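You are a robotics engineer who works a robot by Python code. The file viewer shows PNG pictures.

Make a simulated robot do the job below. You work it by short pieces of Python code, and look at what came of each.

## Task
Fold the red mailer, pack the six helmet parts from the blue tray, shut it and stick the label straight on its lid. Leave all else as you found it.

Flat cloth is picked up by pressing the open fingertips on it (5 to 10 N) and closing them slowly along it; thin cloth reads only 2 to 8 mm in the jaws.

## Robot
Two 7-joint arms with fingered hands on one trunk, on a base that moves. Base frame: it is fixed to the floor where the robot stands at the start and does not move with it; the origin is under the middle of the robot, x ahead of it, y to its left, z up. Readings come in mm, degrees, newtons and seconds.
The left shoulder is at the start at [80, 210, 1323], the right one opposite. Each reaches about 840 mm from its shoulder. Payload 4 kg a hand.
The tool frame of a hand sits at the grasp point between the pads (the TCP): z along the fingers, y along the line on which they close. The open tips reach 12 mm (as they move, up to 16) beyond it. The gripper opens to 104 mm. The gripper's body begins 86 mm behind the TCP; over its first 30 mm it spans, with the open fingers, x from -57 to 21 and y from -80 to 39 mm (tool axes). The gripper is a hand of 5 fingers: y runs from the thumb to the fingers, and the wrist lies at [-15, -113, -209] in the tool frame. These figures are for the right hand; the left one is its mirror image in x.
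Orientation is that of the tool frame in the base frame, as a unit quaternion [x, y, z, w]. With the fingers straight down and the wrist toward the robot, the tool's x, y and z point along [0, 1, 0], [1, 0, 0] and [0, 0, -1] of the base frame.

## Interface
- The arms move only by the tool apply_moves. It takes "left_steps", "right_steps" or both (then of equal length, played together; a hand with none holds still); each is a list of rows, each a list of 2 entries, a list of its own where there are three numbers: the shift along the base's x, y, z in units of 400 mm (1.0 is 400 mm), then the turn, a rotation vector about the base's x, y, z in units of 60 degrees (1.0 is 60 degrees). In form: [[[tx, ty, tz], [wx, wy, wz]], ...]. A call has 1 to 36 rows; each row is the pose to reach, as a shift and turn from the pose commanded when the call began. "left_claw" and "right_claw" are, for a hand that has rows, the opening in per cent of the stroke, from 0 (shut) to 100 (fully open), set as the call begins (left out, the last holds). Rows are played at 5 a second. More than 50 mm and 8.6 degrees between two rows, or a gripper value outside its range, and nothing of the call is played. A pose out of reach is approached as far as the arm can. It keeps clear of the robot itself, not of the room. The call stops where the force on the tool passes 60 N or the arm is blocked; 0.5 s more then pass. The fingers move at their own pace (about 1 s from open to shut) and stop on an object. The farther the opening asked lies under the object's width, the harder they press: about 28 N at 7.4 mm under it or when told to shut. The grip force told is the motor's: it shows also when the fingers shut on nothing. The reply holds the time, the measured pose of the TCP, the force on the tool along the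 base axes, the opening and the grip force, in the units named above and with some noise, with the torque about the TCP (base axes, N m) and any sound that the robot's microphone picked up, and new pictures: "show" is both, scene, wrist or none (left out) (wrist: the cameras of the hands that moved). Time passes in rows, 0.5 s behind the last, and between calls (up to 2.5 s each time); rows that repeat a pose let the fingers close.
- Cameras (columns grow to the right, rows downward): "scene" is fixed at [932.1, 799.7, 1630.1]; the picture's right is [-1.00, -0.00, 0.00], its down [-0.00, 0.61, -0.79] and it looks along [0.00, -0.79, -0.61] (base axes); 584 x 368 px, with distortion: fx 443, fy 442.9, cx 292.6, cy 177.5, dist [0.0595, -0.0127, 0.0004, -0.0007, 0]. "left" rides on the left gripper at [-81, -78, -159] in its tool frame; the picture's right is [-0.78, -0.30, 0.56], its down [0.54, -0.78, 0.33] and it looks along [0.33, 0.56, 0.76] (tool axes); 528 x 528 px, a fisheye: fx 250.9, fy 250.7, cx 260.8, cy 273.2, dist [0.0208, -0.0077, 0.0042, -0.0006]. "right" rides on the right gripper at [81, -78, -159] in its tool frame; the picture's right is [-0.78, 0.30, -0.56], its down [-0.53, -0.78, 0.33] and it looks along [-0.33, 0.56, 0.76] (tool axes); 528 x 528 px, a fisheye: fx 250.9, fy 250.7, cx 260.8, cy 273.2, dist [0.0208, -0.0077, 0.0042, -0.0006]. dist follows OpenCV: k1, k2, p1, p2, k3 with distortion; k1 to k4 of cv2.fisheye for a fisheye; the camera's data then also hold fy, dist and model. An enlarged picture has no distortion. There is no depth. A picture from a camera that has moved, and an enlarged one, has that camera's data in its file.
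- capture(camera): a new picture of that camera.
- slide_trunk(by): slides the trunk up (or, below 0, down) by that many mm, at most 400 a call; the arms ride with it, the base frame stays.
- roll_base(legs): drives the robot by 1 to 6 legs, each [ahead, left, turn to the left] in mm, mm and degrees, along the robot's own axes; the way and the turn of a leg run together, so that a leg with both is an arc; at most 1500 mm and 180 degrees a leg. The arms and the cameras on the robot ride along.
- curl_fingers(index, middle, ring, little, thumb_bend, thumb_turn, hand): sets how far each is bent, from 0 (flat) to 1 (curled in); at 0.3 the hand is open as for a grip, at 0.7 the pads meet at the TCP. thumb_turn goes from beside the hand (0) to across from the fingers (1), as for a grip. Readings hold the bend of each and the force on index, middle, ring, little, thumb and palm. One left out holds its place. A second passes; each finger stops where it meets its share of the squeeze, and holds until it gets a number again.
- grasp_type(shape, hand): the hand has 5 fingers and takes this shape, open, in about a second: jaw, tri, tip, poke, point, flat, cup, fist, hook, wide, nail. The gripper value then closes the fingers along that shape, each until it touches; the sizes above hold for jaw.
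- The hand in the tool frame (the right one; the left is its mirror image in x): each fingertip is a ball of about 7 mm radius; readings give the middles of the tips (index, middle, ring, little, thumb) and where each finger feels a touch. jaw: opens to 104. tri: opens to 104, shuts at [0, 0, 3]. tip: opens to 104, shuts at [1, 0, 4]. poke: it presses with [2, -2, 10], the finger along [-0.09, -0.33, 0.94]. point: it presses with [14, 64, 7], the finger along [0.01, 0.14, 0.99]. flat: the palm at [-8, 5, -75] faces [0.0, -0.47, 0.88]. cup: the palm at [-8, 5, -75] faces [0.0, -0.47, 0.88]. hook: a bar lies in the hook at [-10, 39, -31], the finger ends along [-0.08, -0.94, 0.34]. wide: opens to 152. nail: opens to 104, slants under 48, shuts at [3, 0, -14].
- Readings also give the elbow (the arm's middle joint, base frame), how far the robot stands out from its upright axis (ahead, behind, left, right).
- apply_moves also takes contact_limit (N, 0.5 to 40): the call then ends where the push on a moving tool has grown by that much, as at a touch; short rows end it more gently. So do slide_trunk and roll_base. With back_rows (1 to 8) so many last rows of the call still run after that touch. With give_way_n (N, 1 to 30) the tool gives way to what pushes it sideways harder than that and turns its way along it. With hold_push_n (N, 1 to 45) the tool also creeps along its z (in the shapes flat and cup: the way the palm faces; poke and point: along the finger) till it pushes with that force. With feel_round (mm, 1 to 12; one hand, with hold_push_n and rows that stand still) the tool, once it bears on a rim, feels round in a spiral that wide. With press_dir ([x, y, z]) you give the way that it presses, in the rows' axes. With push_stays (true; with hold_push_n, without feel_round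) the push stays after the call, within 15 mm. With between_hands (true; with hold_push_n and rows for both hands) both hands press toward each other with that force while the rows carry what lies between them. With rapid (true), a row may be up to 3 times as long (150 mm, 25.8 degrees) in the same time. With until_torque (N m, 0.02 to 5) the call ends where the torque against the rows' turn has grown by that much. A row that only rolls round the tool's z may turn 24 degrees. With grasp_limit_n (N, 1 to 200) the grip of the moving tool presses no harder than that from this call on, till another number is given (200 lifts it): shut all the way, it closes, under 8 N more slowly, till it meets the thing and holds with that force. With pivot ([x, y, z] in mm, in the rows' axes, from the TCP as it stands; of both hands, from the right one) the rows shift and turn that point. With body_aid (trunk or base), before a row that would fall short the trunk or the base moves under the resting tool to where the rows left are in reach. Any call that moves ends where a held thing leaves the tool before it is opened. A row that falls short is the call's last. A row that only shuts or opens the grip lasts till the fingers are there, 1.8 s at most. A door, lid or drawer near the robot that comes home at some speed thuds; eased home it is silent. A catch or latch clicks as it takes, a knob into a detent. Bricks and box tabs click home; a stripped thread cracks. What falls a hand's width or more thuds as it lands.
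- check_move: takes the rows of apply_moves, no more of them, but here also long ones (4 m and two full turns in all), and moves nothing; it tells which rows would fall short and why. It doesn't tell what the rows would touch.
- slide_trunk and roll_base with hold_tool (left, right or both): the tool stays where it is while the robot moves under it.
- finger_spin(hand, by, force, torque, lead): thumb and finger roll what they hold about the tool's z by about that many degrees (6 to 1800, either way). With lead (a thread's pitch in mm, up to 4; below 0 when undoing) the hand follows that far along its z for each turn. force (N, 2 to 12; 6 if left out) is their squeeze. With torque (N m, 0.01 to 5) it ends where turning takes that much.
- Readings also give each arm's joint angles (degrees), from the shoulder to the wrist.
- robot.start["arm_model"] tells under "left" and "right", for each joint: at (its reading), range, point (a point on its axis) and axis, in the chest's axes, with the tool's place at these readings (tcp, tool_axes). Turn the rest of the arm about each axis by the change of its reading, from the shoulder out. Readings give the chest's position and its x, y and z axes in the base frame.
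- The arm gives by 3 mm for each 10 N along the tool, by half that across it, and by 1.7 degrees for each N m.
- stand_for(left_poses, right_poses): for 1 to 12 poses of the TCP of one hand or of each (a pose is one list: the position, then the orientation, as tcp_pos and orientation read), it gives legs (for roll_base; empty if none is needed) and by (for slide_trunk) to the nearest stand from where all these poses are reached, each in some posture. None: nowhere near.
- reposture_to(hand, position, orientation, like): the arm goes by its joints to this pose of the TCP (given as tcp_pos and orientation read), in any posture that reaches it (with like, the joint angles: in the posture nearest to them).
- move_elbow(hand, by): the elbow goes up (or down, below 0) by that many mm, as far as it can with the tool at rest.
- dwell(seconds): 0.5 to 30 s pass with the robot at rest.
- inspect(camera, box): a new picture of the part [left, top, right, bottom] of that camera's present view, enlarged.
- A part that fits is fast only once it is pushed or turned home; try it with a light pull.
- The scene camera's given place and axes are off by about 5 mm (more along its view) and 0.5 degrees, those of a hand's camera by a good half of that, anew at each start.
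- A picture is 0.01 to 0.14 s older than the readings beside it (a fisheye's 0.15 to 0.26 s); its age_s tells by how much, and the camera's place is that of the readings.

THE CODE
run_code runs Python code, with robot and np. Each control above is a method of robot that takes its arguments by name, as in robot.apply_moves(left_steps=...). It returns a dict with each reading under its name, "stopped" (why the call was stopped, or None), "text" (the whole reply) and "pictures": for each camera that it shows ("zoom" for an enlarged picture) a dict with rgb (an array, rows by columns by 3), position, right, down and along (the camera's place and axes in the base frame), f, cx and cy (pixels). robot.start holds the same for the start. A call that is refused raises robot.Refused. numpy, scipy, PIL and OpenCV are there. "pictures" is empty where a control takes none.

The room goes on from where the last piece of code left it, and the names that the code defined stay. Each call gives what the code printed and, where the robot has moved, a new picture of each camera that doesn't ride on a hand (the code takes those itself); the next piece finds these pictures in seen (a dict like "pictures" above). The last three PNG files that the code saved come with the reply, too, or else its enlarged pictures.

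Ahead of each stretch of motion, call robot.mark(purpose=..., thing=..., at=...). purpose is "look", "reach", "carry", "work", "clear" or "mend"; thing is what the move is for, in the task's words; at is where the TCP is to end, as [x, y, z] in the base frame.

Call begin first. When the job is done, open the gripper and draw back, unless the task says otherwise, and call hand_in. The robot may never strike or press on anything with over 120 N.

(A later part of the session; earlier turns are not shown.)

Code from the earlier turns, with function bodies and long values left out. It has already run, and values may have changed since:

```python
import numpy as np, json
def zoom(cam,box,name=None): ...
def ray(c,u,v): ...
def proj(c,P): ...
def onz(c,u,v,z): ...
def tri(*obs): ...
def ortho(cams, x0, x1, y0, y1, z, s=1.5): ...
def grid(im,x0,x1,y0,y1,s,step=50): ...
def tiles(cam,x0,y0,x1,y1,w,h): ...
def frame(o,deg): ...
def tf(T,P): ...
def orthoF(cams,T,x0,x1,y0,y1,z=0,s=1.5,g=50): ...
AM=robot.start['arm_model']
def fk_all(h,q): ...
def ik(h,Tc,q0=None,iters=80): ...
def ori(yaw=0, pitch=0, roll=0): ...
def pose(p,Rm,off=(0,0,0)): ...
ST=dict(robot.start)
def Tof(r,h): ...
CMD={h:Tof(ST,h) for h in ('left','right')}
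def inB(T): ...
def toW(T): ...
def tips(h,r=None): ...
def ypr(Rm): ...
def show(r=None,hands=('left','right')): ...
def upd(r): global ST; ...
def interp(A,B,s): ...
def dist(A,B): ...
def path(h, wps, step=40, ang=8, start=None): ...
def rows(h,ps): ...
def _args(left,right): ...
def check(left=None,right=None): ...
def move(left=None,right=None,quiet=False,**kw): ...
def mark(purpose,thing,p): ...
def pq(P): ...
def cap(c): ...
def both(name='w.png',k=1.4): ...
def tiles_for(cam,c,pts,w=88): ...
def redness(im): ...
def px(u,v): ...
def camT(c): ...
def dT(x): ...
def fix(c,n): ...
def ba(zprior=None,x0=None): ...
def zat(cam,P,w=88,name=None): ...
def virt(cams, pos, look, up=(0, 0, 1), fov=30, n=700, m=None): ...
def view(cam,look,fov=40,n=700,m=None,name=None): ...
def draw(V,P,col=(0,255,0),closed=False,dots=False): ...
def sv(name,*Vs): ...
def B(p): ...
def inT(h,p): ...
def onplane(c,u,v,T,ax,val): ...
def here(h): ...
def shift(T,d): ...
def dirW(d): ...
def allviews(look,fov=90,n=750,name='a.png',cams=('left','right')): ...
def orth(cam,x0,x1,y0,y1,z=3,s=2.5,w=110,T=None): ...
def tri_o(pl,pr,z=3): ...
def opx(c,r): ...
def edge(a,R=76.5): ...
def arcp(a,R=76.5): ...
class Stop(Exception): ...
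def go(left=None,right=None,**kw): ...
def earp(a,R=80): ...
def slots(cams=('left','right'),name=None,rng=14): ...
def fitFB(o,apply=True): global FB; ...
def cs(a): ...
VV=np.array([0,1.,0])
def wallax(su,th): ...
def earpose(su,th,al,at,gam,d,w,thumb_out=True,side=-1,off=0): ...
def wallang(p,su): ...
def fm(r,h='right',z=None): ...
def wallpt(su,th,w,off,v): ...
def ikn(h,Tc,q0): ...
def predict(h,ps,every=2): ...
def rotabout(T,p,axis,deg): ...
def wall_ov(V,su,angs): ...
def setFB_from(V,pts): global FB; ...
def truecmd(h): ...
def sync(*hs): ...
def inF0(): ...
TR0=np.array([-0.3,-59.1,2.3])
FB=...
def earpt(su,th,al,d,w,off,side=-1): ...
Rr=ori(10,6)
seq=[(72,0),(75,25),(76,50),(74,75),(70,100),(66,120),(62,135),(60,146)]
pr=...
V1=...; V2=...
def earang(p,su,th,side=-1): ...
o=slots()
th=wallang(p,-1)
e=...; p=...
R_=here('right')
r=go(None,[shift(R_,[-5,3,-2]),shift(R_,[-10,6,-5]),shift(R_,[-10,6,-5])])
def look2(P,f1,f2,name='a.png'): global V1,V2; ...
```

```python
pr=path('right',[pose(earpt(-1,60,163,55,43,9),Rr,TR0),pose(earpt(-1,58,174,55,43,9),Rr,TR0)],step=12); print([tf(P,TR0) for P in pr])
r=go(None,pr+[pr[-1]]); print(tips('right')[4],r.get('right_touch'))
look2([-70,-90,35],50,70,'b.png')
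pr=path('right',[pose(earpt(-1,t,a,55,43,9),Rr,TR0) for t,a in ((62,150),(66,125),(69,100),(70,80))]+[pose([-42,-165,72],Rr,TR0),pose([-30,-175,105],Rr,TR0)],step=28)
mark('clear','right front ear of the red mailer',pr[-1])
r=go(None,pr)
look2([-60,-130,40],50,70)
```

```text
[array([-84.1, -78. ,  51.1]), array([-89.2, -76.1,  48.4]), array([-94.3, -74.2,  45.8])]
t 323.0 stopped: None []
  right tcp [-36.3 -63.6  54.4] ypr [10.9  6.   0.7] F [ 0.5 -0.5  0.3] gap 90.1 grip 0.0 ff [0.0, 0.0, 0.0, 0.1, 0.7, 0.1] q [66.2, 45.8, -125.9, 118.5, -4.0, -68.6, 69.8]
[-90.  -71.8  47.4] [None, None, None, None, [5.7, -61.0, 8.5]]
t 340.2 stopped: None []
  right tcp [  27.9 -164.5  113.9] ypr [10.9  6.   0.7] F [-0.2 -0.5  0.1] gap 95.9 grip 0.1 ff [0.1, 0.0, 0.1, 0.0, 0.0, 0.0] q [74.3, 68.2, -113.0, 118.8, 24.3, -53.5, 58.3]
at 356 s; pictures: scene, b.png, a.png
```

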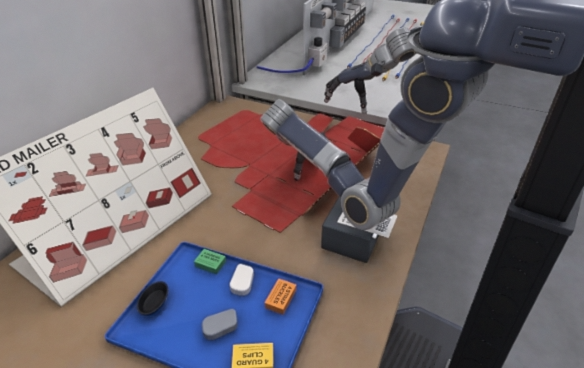

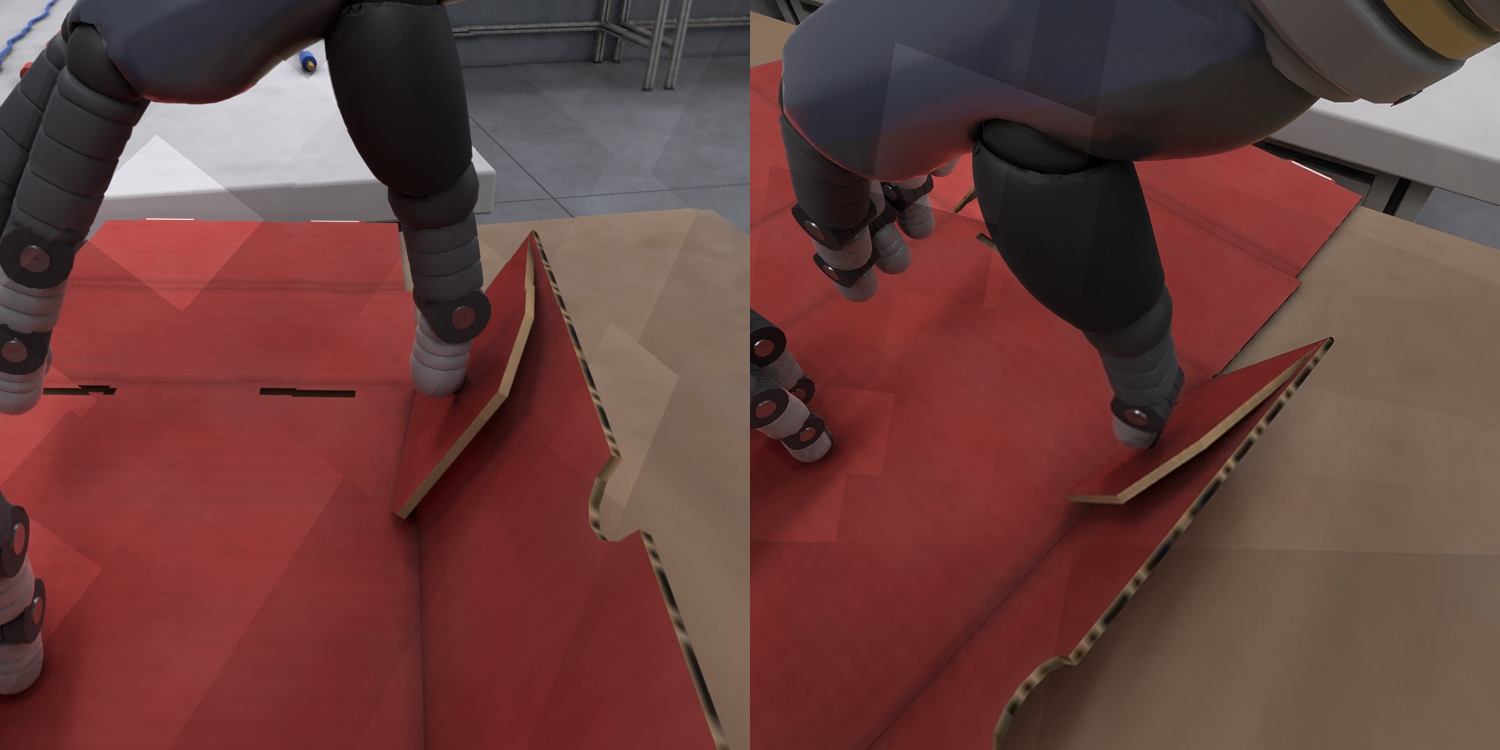

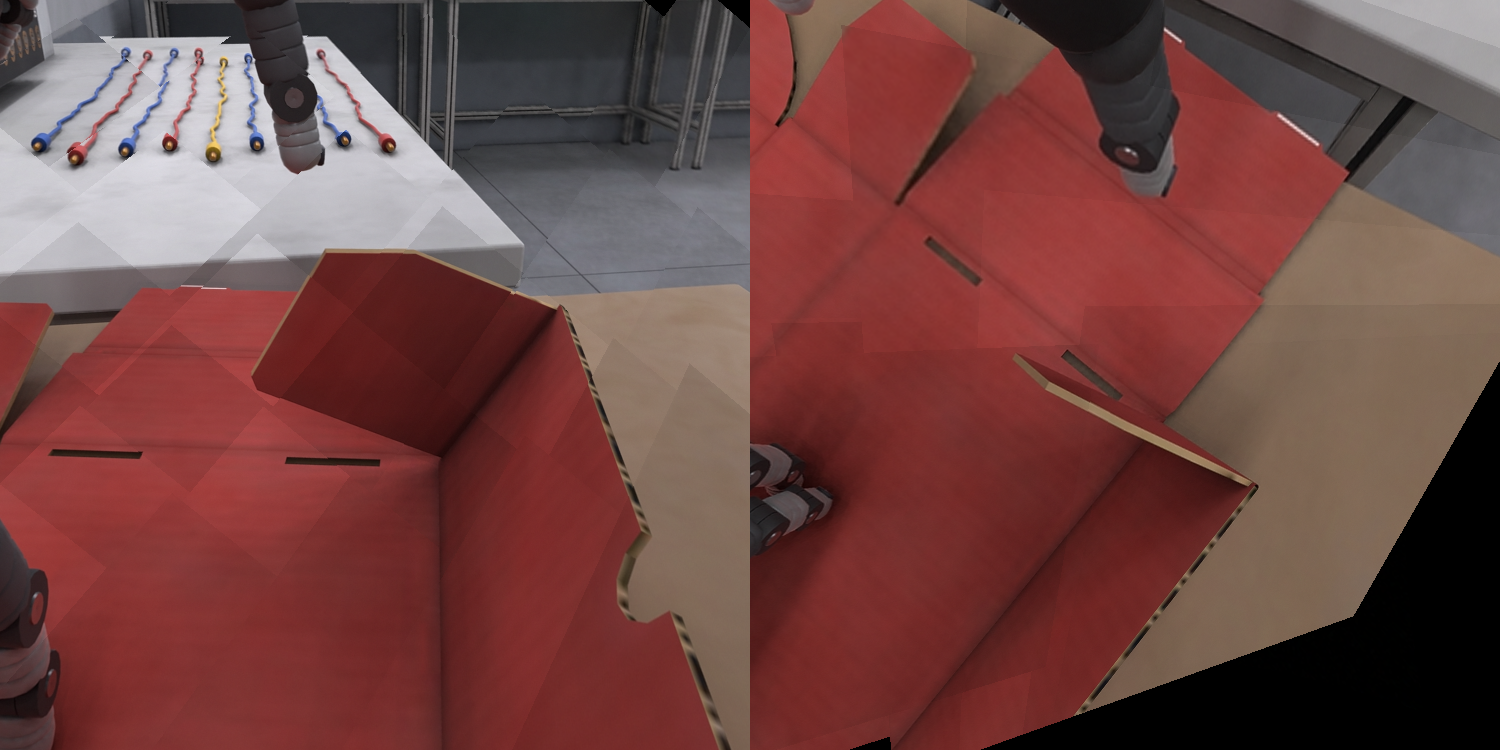

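```python
o=slots(); fitFB(o)
p,e=tri((V1,562,307),(V2,506,486)); p=B(p); th=wallang(p,-1); print(p,e,th)
for a,b in (((325,251),(298,385)),((253,377),(264,357))):
    p,e=tri((V1,*a),(V2,*b)); p=B(p); print(p,e,earang(p,-1,th))
print(inF0(),tips('left'),inB(truecmd('left'))[:3,3])
```

```text
fit [-0.  -0.8] -0.11
[-121.6 -125.7   69.1] [0.2, 0.2] 60.93710062796961
[ -46.9 -107.    93.2] [0.6, 0.6] w 62.1 d 79.8 alpha 105.3
[ -22.2 -106.2   50.2] [0.5, 0.5] w 12.5 d 80.7 alpha 105.7
(array([-36. , -26.1,  -3.5]), np.float64(-2.8)) [[12.   2.8 11.2]
 [28.2  5.5 12.2]
 [44.9  5.8 17.1]
 [59.1  8.5 30.8]
 [ 9.5 98.5 12.8]] [11.1 54.   5.1]
at 359 s; pictures: scene, 2914_zoom.png, 2915_zoom.png, 2916_zoom.png
```

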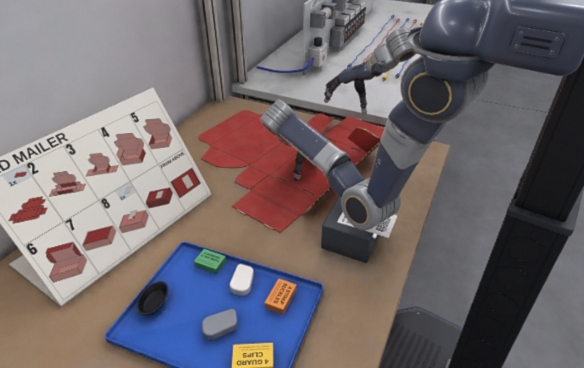

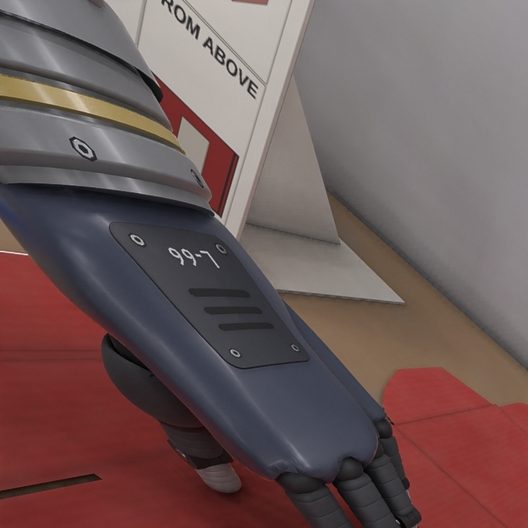

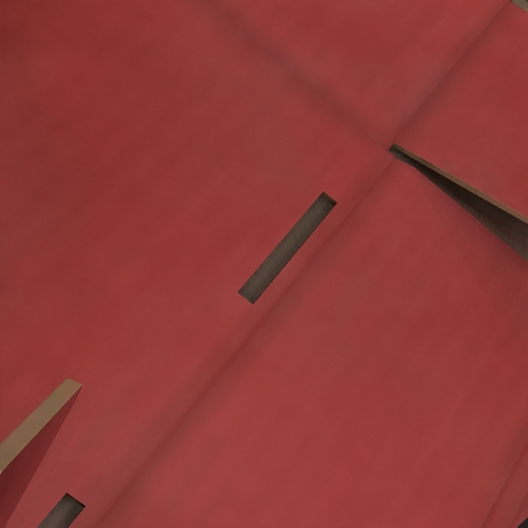

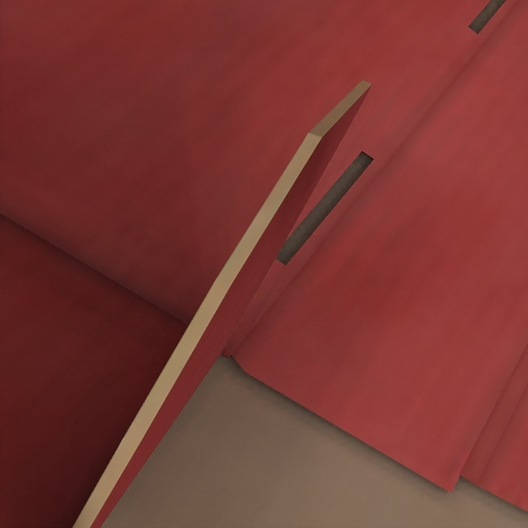

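```python
sync('right')
p1=path('right',[pose([-38,-120,112],Rr,TR0),pose([-42,-92,104],Rr,TR0),pose([-42,-94,73],Rr,TR0),(pose([-42,-120,73],Rr,TR0),10),pose([-40,-110,80],Rr,TR0),pose([-20,-112,115],Rr,TR0)],step=32)
Rb1=ori(68,32); Rb2=ori(75,12)
p2=path('right',[pose([50,-190,90],ori(45,20),TR0),pose([118,-218,40],Rb1,TR0),pose([120,-208,17],Rb1,TR0)],start=p1[-1],step=40)
p3=path('right',[pose(earpt(1,0,a,62,38,8.5),ori(68+7*min(1,a/130),32-20*min(1,max(0,a-40)/100)),TR0) for a in (25,45,70,95,120,145,160,168)],start=p2[-1],step=28)
print(len(p1),len(p2),len(p3)); r=check(None,p1+p2+p3); predict('right',p1+p2+p3,4)
if 'every row' in r['text']:
    mark('work','right front ear of the red mailer',pose([-42,-120,73],Rr,TR0))
    go(None,p1)
    mark('work','right back ear of the red mailer',p3[-1])
    r=go(None,p2+p3+[p3[-1]]); print(tips('right')[4],r.get('right_touch'))
    look2([40,-110,35],70,90)
```

```text
10 10 11
every row is in reach
right fingertips at the last pose, as now bent (base frame): [[996.0, -289.0, 925.0], [1008.0, -303.0, 924.0], [1018.0, -315.0, 928.0], [1022.0, -332.0, 946.0], [910.0, -365.0, 902.0]]
3 [  59.   56. -114.  115.   10.  -66.   69.] elbow [-208. -407.  286.] wrist [-114. -122.  278.] 0.0
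7 [  62.   59. -114.  117.   12.  -64.   68.] elbow [-216. -420.  297.] wrist [-112. -138.  285.] 0.0
11 [  68.   70. -112.  112.   27.  -40.   50.] elbow [-231. -452.  348.] wrist [ -74. -200.  301.] 0.0
15 [  57.   91. -136.   88.   45.   22.   38.] elbow [-170. -437.  468.] wrist [  -5. -311.  251.] 0.0
19 [  43.   78. -144.   51.   35.   58.   45.] elbow [-116. -387.  399.] wrist [  74. -360.  168.] 0.0
23 [  35.   89. -145.   63.   35.   45.   51.] elbow [ -87. -353.  459.] wrist [  95. -276.  233.] 0.0
27 [  23.   92. -147.   63.   32.   36.   61.] elbow [ -59. -298.  472.] wrist [ 109. -197.  244.] 0.0
30 [  18.   87. -147.   59.   30.   33.   63.] elbow [ -50. -276.  448.] wrist [ 111. -167.  218.] 0.0
t 364.1 stopped: None []
  right tcp [  37.9 -101.9  123.7] ypr [10.   5.7  0.3] F [-0.1  0.3  0.1] gap 95.9 grip 0.0 ff [0.0, 0.0, 0.1, 0.0, 0.0, 0.0] q [58.7, 63.8, -106.1, 117.3, 21.8, -67.0, 64.8]
t 369.1 stopped: None []
  right tcp [137.6 -15.   37.2] ypr [75.  11.8  0.1] F [ 0.3 -0.3  1. ] gap 91.1 grip 0.0 ff [0.0, 0.0, 0.1, 0.1, 0.6, 0.1] q [24.5, 82.5, -133.7, 59.4, 4.1, 30.1, 77.0]
[124.  -66.8  24.4] [None, None, None, None, [3.2, -59.8, 9.6]]
at 382 s; pictures: scene, a.png
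```

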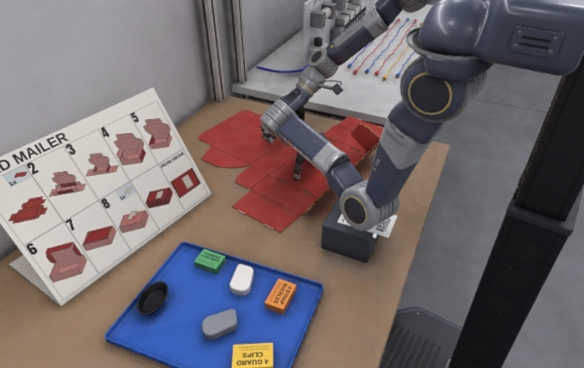

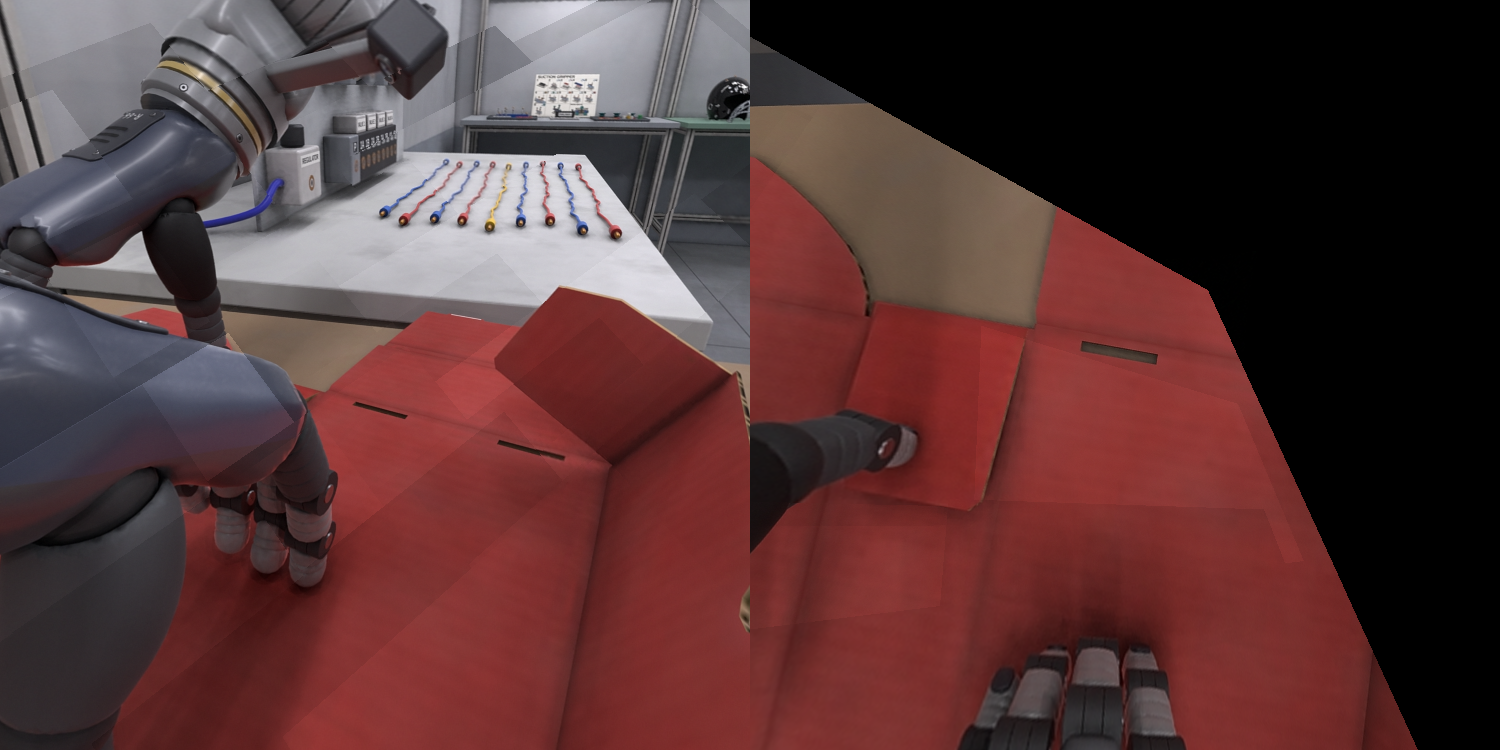

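```python
show(ST)
print(tips('right')); print(tips('left'))
look2(tf(FB,[100,-60,10]),70,80,'a.png')
Vs=view('scene',tf(FB,[40,0,0]),35,1100,800); sv('b.png',Vs)
```

```text
t 369.1 stopped: None []
  left tcp [12.9 52.  15.7] ypr [-84.7   0.6   1.1] F [ 0.4 -1.2 19.1] gap 81.2 grip 0.0 ff [0.1, 15.1, 0.0, 0.0, 4.0, 0.0] q [-2.5, 21.1, -14.6, 78.4, 40.3, -85.0, -70.5]
  right tcp [137.6 -15.   37.2] ypr [75.  11.8  0.1] F [ 0.3 -0.3  1. ] gap 91.1 grip 0.0 ff [0.0, 0.0, 0.1, 0.1, 0.6, 0.1] q [24.5, 82.5, -133.7, 59.4, 4.1, 30.1, 77.0]
[[146.   42.2  46. ]
 [163.6  38.8  45.8]
 [178.3  34.8  49.8]
 [191.9  24.1  66.9]
 [124.  -66.8  24.4]]
[[11.8  3.3 11.7]
 [27.5  6.4 12.6]
 [44.8  6.3 17.6]
 [58.9  9.1 31.2]
 [ 8.4 99.9 12.5]]
at 389 s; pictures: a.png, b.png
```

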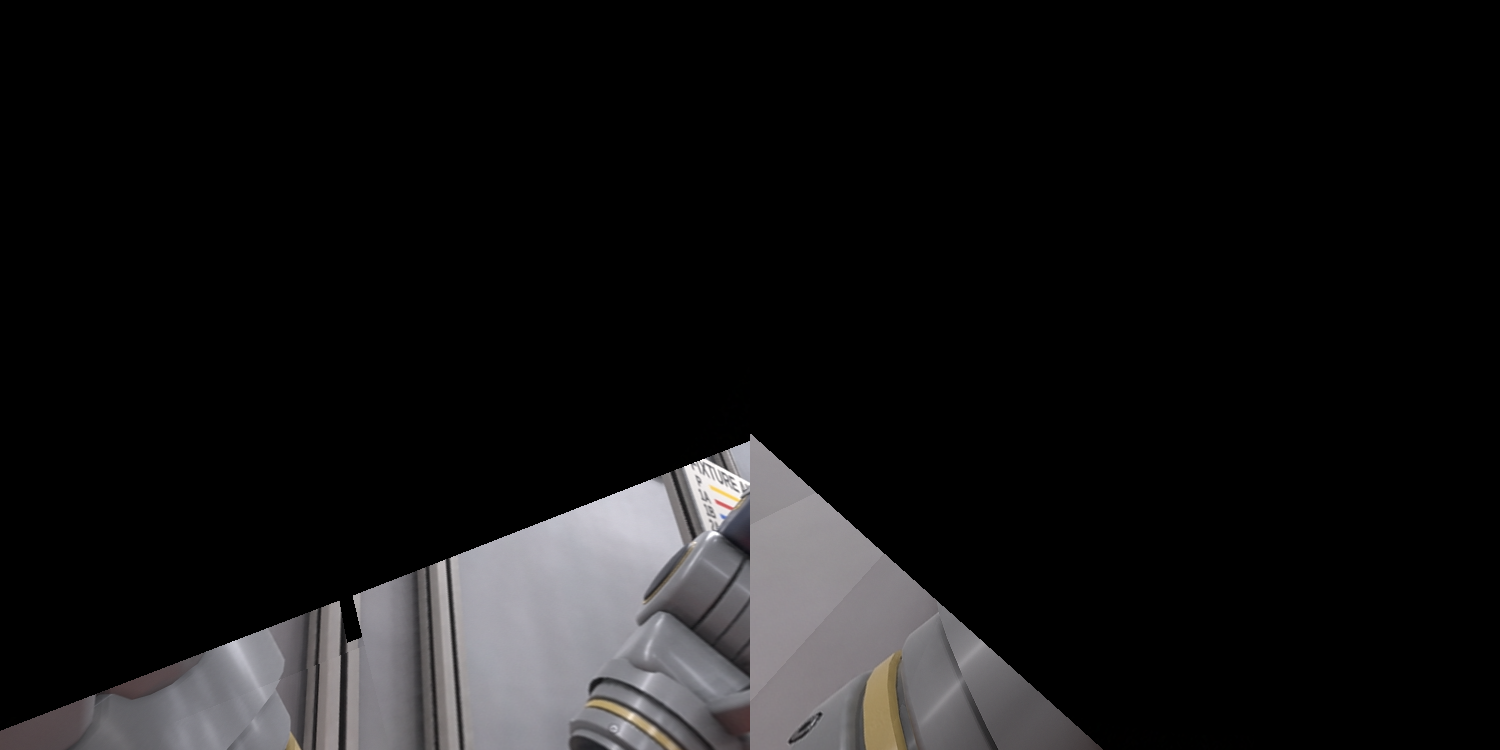

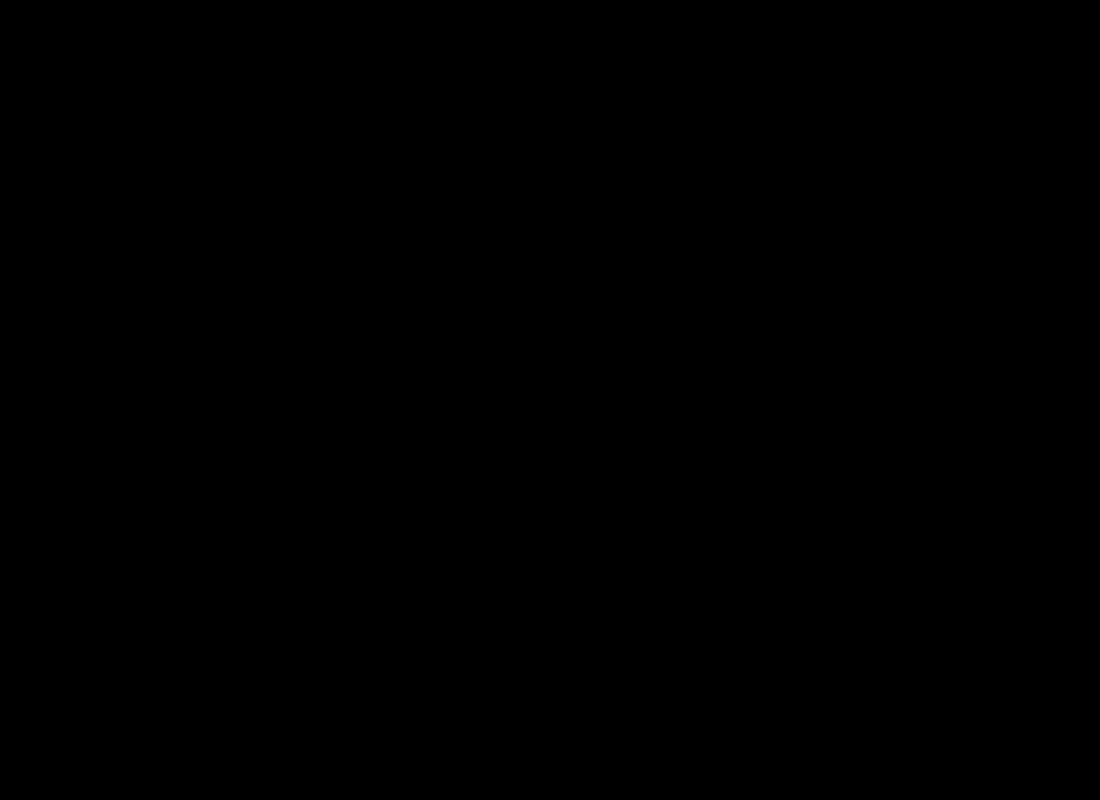

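```python
look2([100,-60,10],70,80,'a.png')
Vs=view('scene',[40,0,0],35,1100,800); sv('b.png',Vs)
```

```text
at 414 s; pictures: a.png, b.png
```

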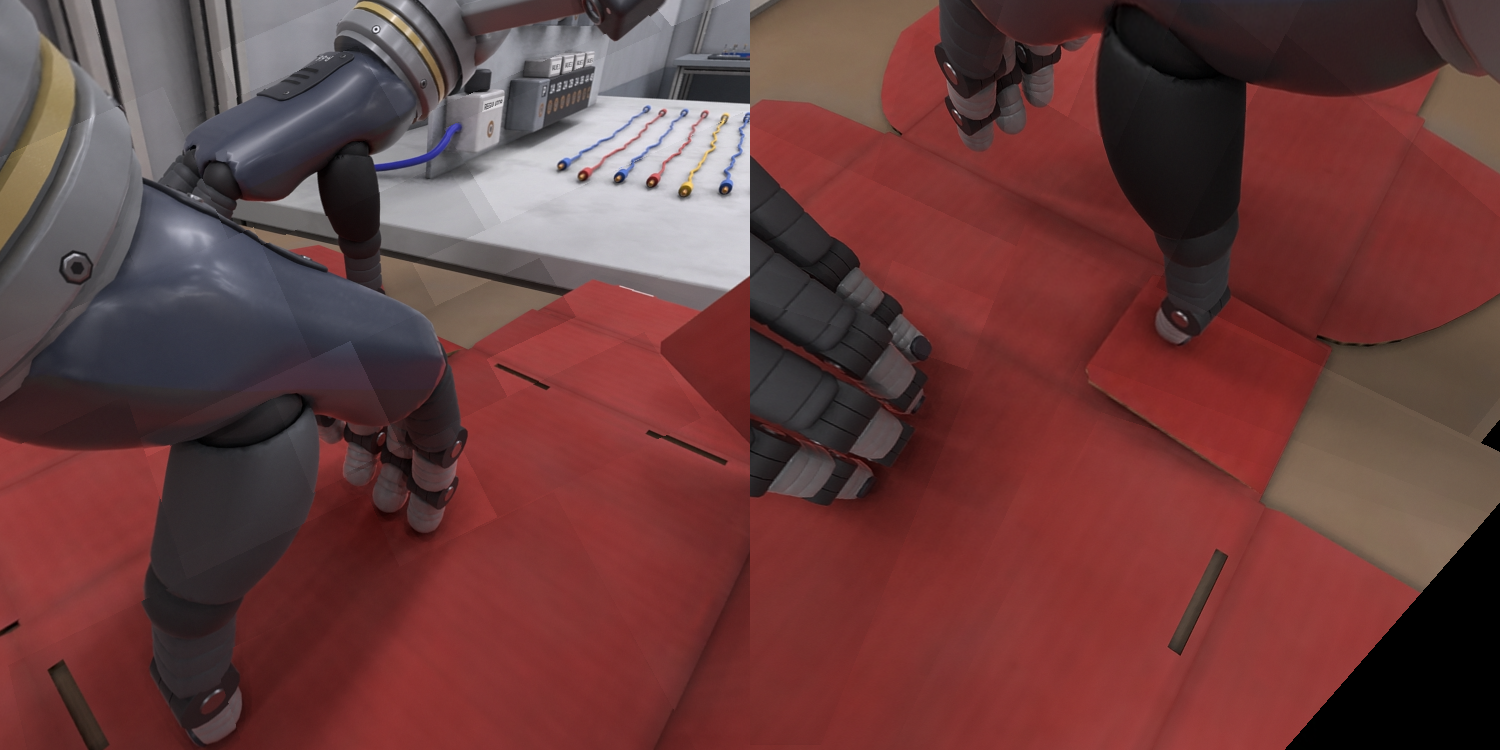

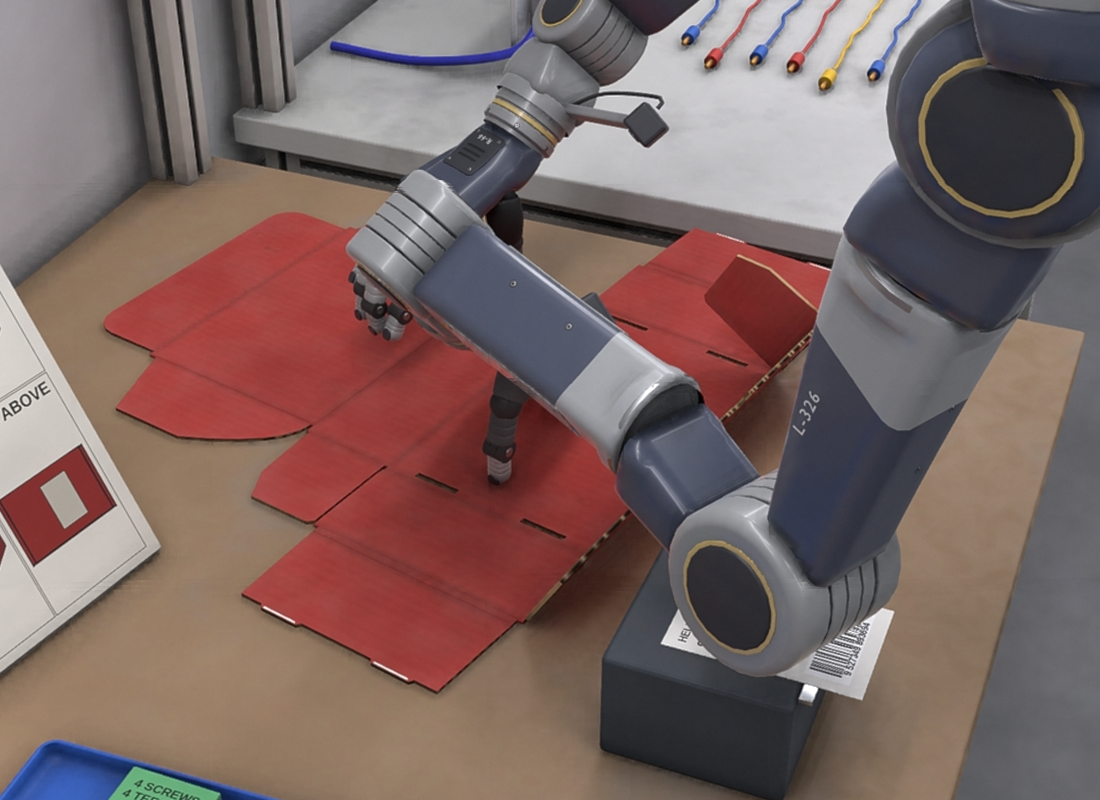

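```python
PC=(0,-6,3)
def backpose(th,roll,al=92,d=50,w=40,yaw=90,pitch=0):
    return pose(earpt(1,th,al,d,w,0,-1),ori(yaw,pitch,roll),PC)
print(here('right')[:3,3], inB(CMD['right'])[:3,3], np.array(AM['right']['range']).tolist())
for r0 in (15,):
    mid=pose([124,-105,55],ori(84,6,r0*0.5),TR0)
    ps=path('right',[mid,backpose(0,r0)],step=30)
    ps+=[backpose(th,r0+(-30-r0)*th/90) for th in np.linspace(10,90,9)]
    check(None,ps); predict('right',ps)
```

```text
[136.5 -13.7  37.2] [136.5 -13.7  37.2] [[-107.0, 107.0], [-66.0, 124.0], [-147.0, 147.0], [2.0, 147.0], [-164.0, 164.0], [-115.0, 115.0], [-172.0, 172.0]]
every row is in reach
right fingertips at the last pose, as now bent (base frame): [[839.0, -304.0, 917.0], [852.0, -313.0, 925.0], [862.0, -319.0, 936.0], [864.0, -324.0, 961.0], [773.0, -397.0, 922.0]]
1 [  20.   88. -140.   50.    2.   51.   84.] elbow [ -51. -286.  448.] wrist [ 157. -185.  256.] 0.0
3 [  19.   85. -144.   39.   -0.   65.   84.] elbow [ -49. -280.  437.] wrist [ 181. -218.  255.] 0.0
5 [  23.   89. -145.   46.   -2.   62.   81.] elbow [ -56. -298.  456.] wrist [ 166. -234.  264.] 0.0
7 [  30.   96. -143.   67.   -3.   43.   75.] elbow [ -76. -333.  492.] wrist [ 109. -234.  277.] 0.0
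9 [  38.   98. -140.   83.   -5.   26.   67.] elbow [ -99. -365.  502.] wrist [  49. -234.  276.] 0.0
11 [  46.   94. -138.   94.   -9.   11.   57.] elbow [-124. -399.  483.] wrist [  -8. -234.  261.] 0.0
13 [  55.   85. -136.  101.  -17.   -1.   47.] elbow [-158. -432.  436.] wrist [ -59. -234.  233.] 0.0
at 417 s; pictures: scene
```

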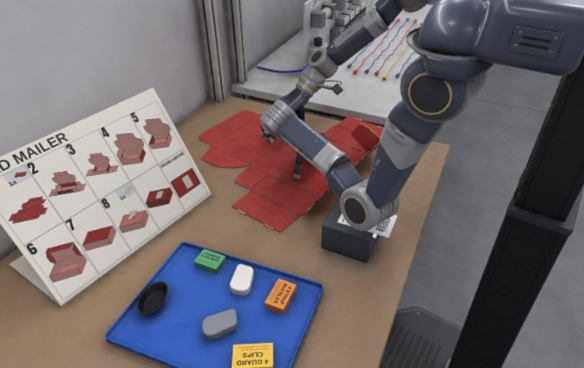

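```python
mid=pose([124,-108,50],ori(84,6,8),TR0)
P=backpose(0,15)
mark('reach','right back ear of the mailer',P)
r=go(None,path('right',[mid,P],step=25))
print(tips('right'))
V2=view('right',[124,-120,40],60,750); 
for al,col in ((90,(0,255,0)),(110,(255,255,0))):
    draw(V2,[earpt(1,0,al,d,w,0,-1) for d,w in ((0,4),(80,4),(80,57),(55,70),(0,72))],col)
sv('a.png',V2)
```

```text
t 418.2 stopped: None []
  right tcp [ 124.5 -121.7   54.2] ypr [89.9 -0.3 15.4] F [-0.3  0.  -0.4] gap 101.1 grip 0.0 ff [0.0, 0.0, 0.0, 0.0, 0.0, 0.1] q [21.9, 80.3, -130.0, 33.2, -18.9, 72.9, 89.0]
[[ 117.3  -63.7   52.6]
 [ 134.4  -62.5   47.4]
 [ 150.1  -61.7   47.2]
 [ 170.3  -64.9   60.6]
 [ 123.3 -181.2   52.5]]
at 418 s; pictures: scene, a.png
```

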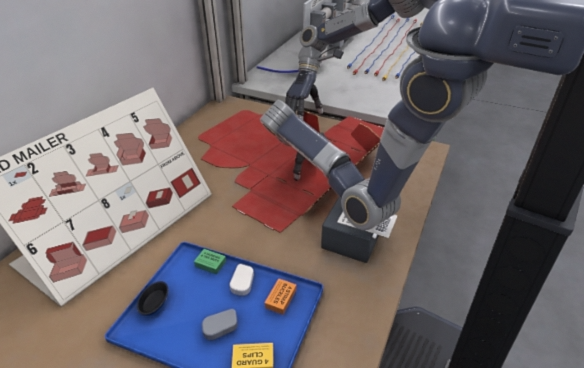

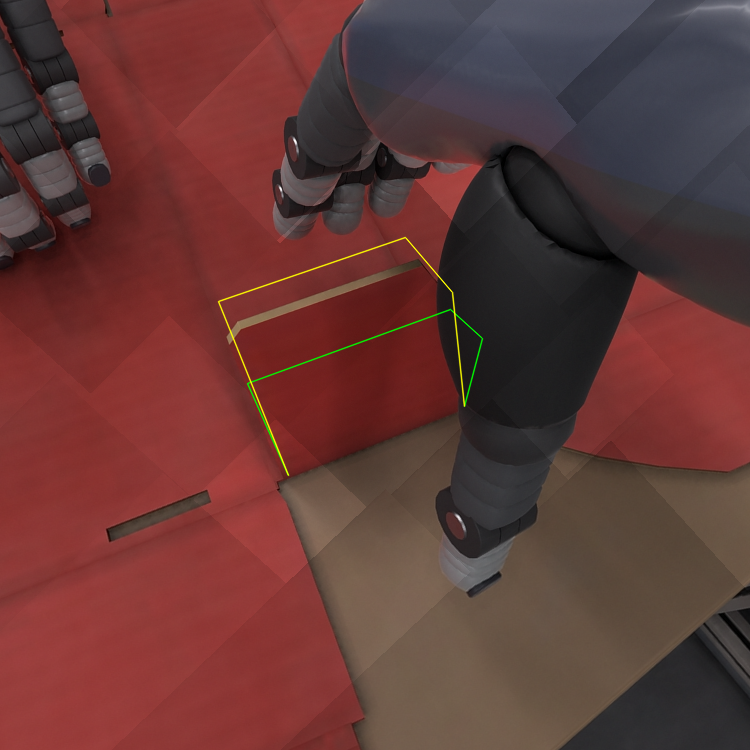

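```python
P=backpose(0,15)
mark('work','back wall of the mailer (swing it up by its ear)',backpose(84,-27))
r=go(None,[P,P],right_claw=0,grasp_limit_n=14)
print(tips('right'))
ps=[backpose(th,15-45*th/90) for th in np.linspace(7,70,10)]
r=go(None,ps)
print(tips('right')); show(r,['left'])
look2([70,-60,50],80,80)
wall_ov(V1,1,[70,60]); wall_ov(V2,1,[70,60])
for V in (V1,V2): draw(V,[earpt(1,70,92,d,w,0,-1) for d,w in ((0,4),(80,4),(80,57),(55,70),(0,72))],(0,255,0))
sv('a.png',V1,V2)
```

```text
t 422.5 stopped: None []
  right tcp [ 124.6 -121.1   54.2] ypr [90.  -0.3 15.3] F [-0.5  1.4 -0.8] gap 0.6 grip 14.0 ff [5.7, 3.0, 3.6, 0.0, 11.7, 0.0] q [21.7, 80.3, -130.1, 33.1, -18.9, 72.9, 88.9]
[[ 119.3 -119.6   52.8]
 [ 134.4 -117.9   47.9]
 [ 151.6 -118.7   46.2]
 [ 169.4  -78.2   54.3]
 [ 124.3 -132.1   51.1]]
!! off right 8.2 0.8
t 425.0 stopped: None []
  right tcp [  54.6 -119.5   65.5] ypr [ 90.   -0.2 -20.7] F [ 5.7 -0.4 12.1] gap 1.1 grip 14.0 ff [8.0, 3.5, 2.5, 0.0, 14.3, 0.0] q [49.5, 90.8, -131.9, 94.2, -40.0, 12.9, 83.7]
[[  49.6 -116.6   60.7]
 [  65.7 -117.4   66.7]
 [  80.  -119.4   74.7]
 [  90.7  -76.7   91.9]
 [  56.4 -129.9   63.1]]
t 425.0 stopped: None []
  left tcp [11.4 51.7 16. ] ypr [-85.3   0.7   1. ] F [-4.1 -0.9 21.3] gap 81.4 grip 0.2 ff [0.0, 17.0, 0.0, 0.0, 4.7, 0.0] q [-4.4, 20.9, -11.9, 77.5, 39.9, -85.4, -72.1]
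at 425 s; pictures: scene, a.png
```

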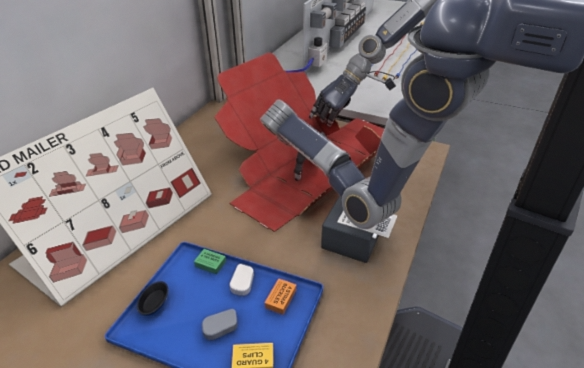

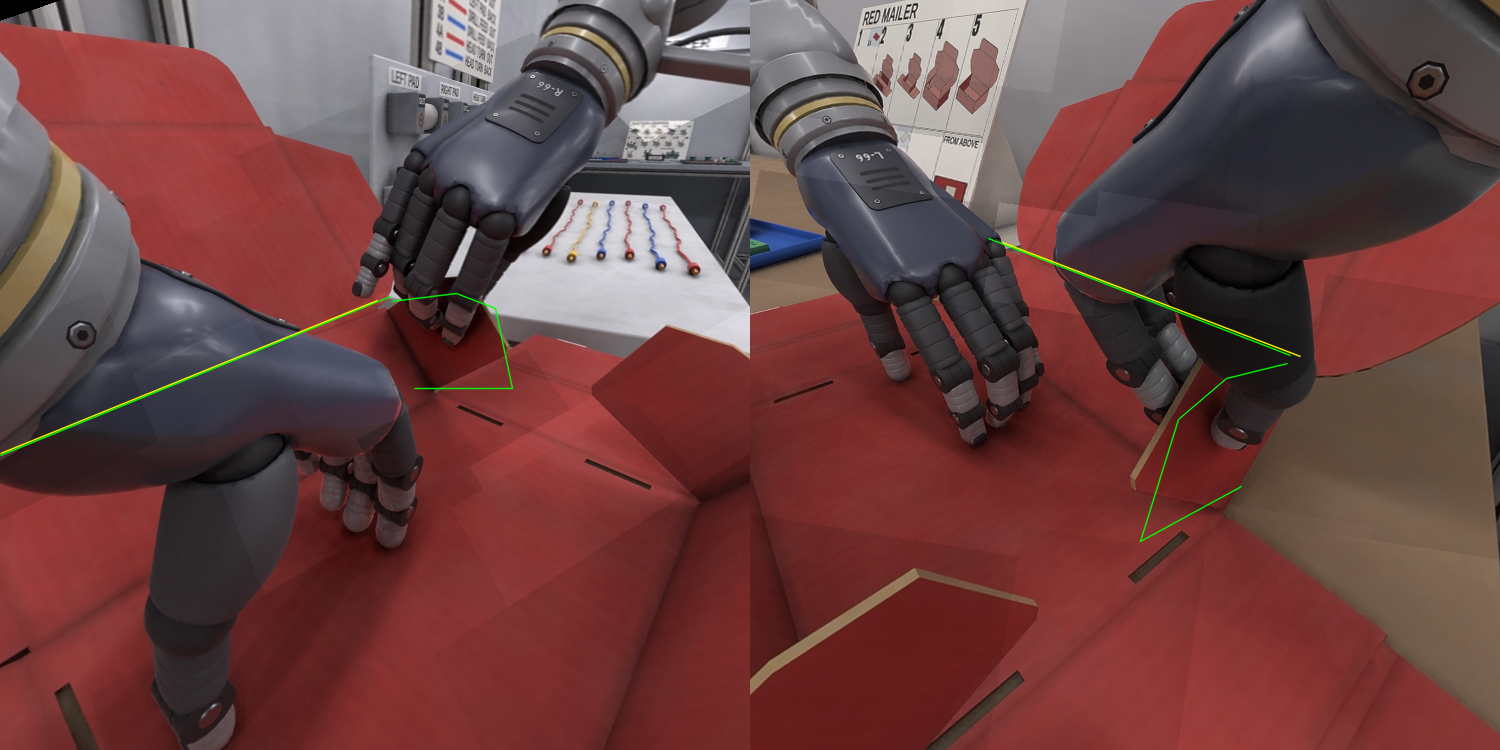

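```python
o=slots(name='b.png',rng=20); print(o)
fitFB(o,apply=False)
```

```text
[('left', np.float64(44.5), np.float64(125.0), 3.0, -0.75, 0.87), ('left', np.float64(-44.5), np.float64(125.0), 2.0, 5.5, 0.85), ('left', np.float64(44.5), np.float64(-125.0), -13.25, -2.5, 0.8), ('left', np.float64(-44.5), np.float64(-125.0), -14.75, 4.25, 0.84), ('right', np.float64(-44.5), np.float64(125.0), 1.0, 5.75, 0.8), ('right', np.float64(44.5), np.float64(-125.0), -17.5, 2.0, 0.84), ('right', np.float64(-44.5), np.float64(-125.0), -16.75, 8.5, 0.84)]
fit [-6.8  2.8] -4.01
at 425 s; pictures: b.png
```

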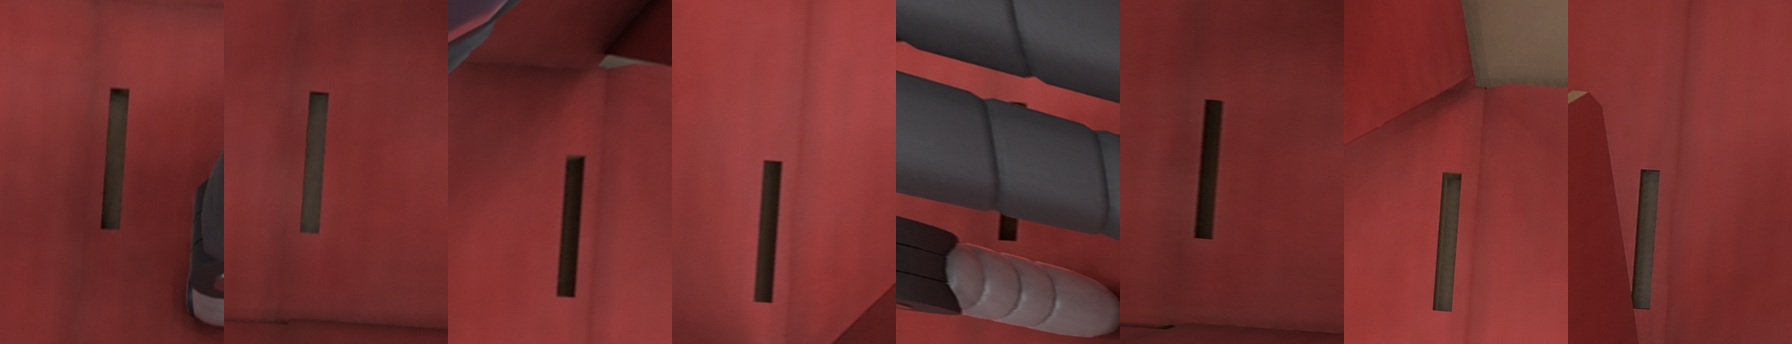

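```python
fitFB(o); print(inF0())
look2([60,-120,45],50,70)
for V in (V1,V2):
    for th,col in ((50,(0,255,0)),(60,(255,255,0))):
        draw(V,[earpt(1,th,92,d,w,0,-1) for d,w in ((0,4),(80,4),(80,57),(55,70),(0,72))],col)
sv('a.png',V1,V2); show(ST); print(tips('right'),tips('left'))
```

```text
fit [-6.8  2.8] -4.01
(array([-42.6, -23. ,  -3.5]), np.float64(-6.8))
t 425.0 stopped: None []
  left tcp [14.7 50.1 16. ] ypr [-81.3   0.7   1. ] F [-4.  -1.2 21.3] gap 81.4 grip 0.2 ff [0.0, 17.0, 0.0, 0.0, 4.7, 0.0] q [-4.4, 20.9, -11.9, 77.5, 39.9, -85.4, -72.1]
  right tcp [  69.8 -117.8   65.5] ypr [ 94.   -0.2 -20.7] F [ 5.7  0.  12.1] gap 1.1 grip 14.0 ff [8.0, 3.5, 2.5, 0.0, 14.3, 0.0] q [49.5, 90.8, -131.9, 94.2, -40.0, 12.9, 83.7]
[[  64.6 -115.2   60.7]
 [  80.7 -114.9   66.7]
 [  95.1 -115.9   74.7]
 [ 102.8  -72.5   91.9]
 [  72.3 -128.    63.1]] [[16.6  1.5 12.1]
 [33.9  5.6 13.3]
 [49.3  6.4 17.8]
 [63.3 10.  31.5]
 [ 6.9 97.2 12.1]]
at 425 s; pictures: a.png
```

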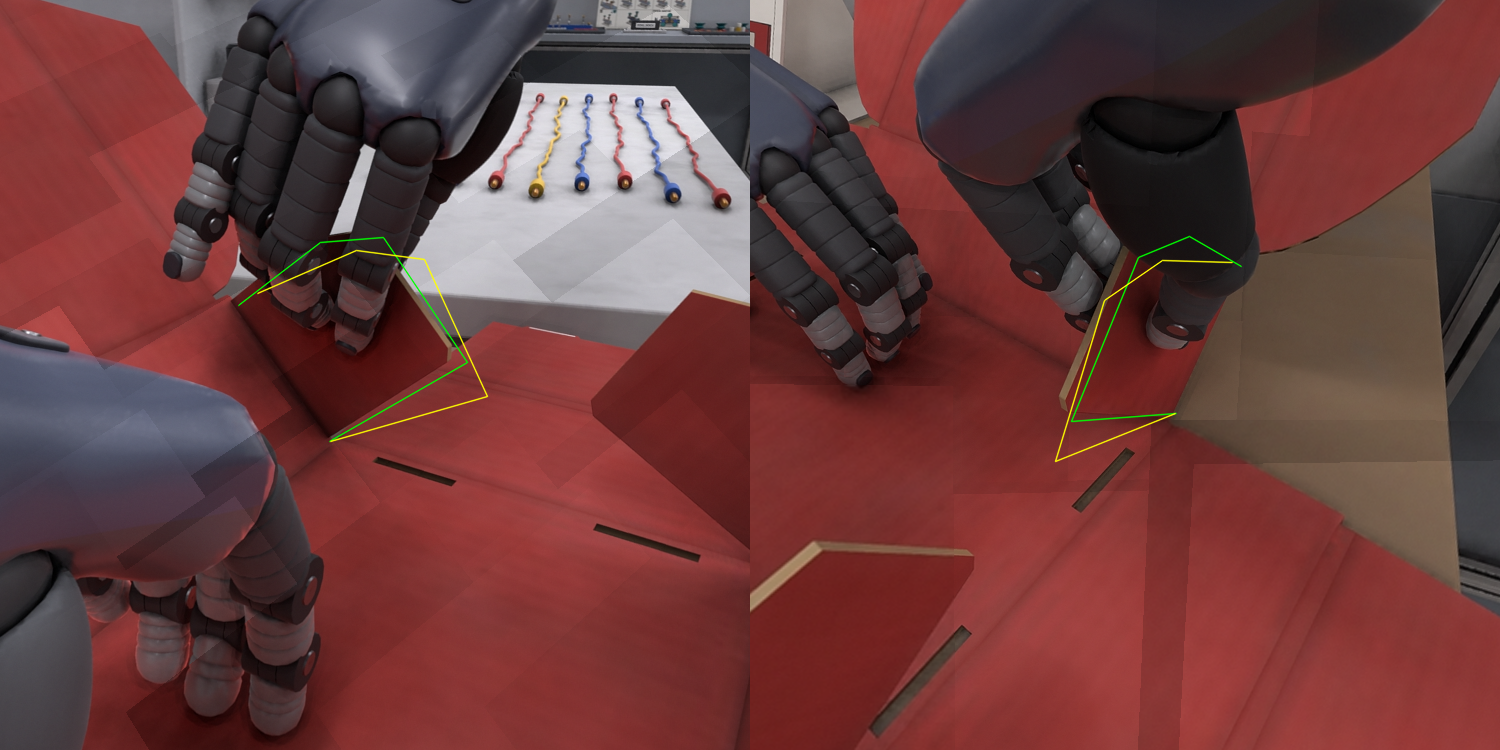

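```python
print(ST['right_ft_torque'] if 'right_ft_torque' in ST else [k for k in ST if 'torq' in k])
sync('right'); print(inB(CMD['right'])[:3,3], here('right')[:3,3])
def bp(th,roll,ex):
    return pose(earpt(1,th,93,52,35,0,-1)+ex*np.array([-0.4,0,-0.92]),ori(91,0,roll),PC)
ps=[bp(50,-25,3),bp(56,-31,2),bp(62,-37,2),bp(67,-39,5),bp(72,-40,8),bp(77,-41,10),bp(82,-42,11)]
print([p[:3,3].round(0).tolist() for p in ps])
mark('work','back wall of the mailer (swing it up by its ear)',ps[-1])
r=go(None,ps); show(r,['left'])
o=slots(); print([(x[0],x[1],x[2],x[3],x[4]) for x in o]); fitFB(o)
look2([30,-120,45],50,80)
for V in (V1,V2):
    for th,col in ((80,(0,255,0)),(90,(255,255,0))):
        draw(V,[earpt(1,th,92,d,w,0,-1) for d,w in ((0,4),(80,4),(80,57),(55,70),(0,72))],col)
    draw(V,[earpt(-1,61,92,d,w,0,-1) for d,w in ((0,4),(80,4),(80,57),(55,70),(0,72))],(0,255,255))
sv('a.png',V1,V2)
```

```text
['left_wrist_torque', 'right_wrist_torque']
[  65.5 -118.5   59.4] [  65.5 -118.5   59.4]
[[64.0, -119.0, 62.0], [58.0, -119.0, 60.0], [52.0, -119.0, 57.0], [46.0, -119.0, 52.0], [40.0, -119.0, 46.0], [35.0, -119.0, 40.0], [31.0, -119.0, 35.0]]
!! off right 4.3 1.3
t 427.0 stopped: None []
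  right tcp [  30.8 -117.7   39.5] ypr [ 91.3   0.6 -41. ] F [-1.   1.2  7.9] gap 0.8 grip 14.1 ff [7.8, 3.7, 2.3, 0.0, 12.8, 0.1] q [57.6, 80.6, -143.4, 106.0, -51.0, -20.1, 69.5]
t 427.0 stopped: None []
  left tcp [16.7 50.3 15.7] ypr [-80.8   0.4   1. ] F [-1.4 -0.3 20.4] gap 81.4 grip 0.0 ff [0.1, 14.8, 0.1, 0.0, 5.2, 0.1] q [-4.4, 21.1, -11.9, 77.9, 39.6, -85.6, -71.3]
[('left', np.float64(44.5), np.float64(125.0), -0.5, -1.75), ('left', np.float64(-44.5), np.float64(125.0), -1.0, -1.75), ('left', np.float64(-44.5), np.float64(-125.0), -0.25, -0.5), ('right', np.float64(-44.5), np.float64(125.0), -1.5, 0.0), ('right', np.float64(44.5), np.float64(-125.0), -2.25, 0.25), ('right', np.float64(-44.5), np.float64(-125.0), -2.0, 0.5)]
fit [-1.3 -0.6] -0.12
at 427 s; pictures: scene, a.png
```

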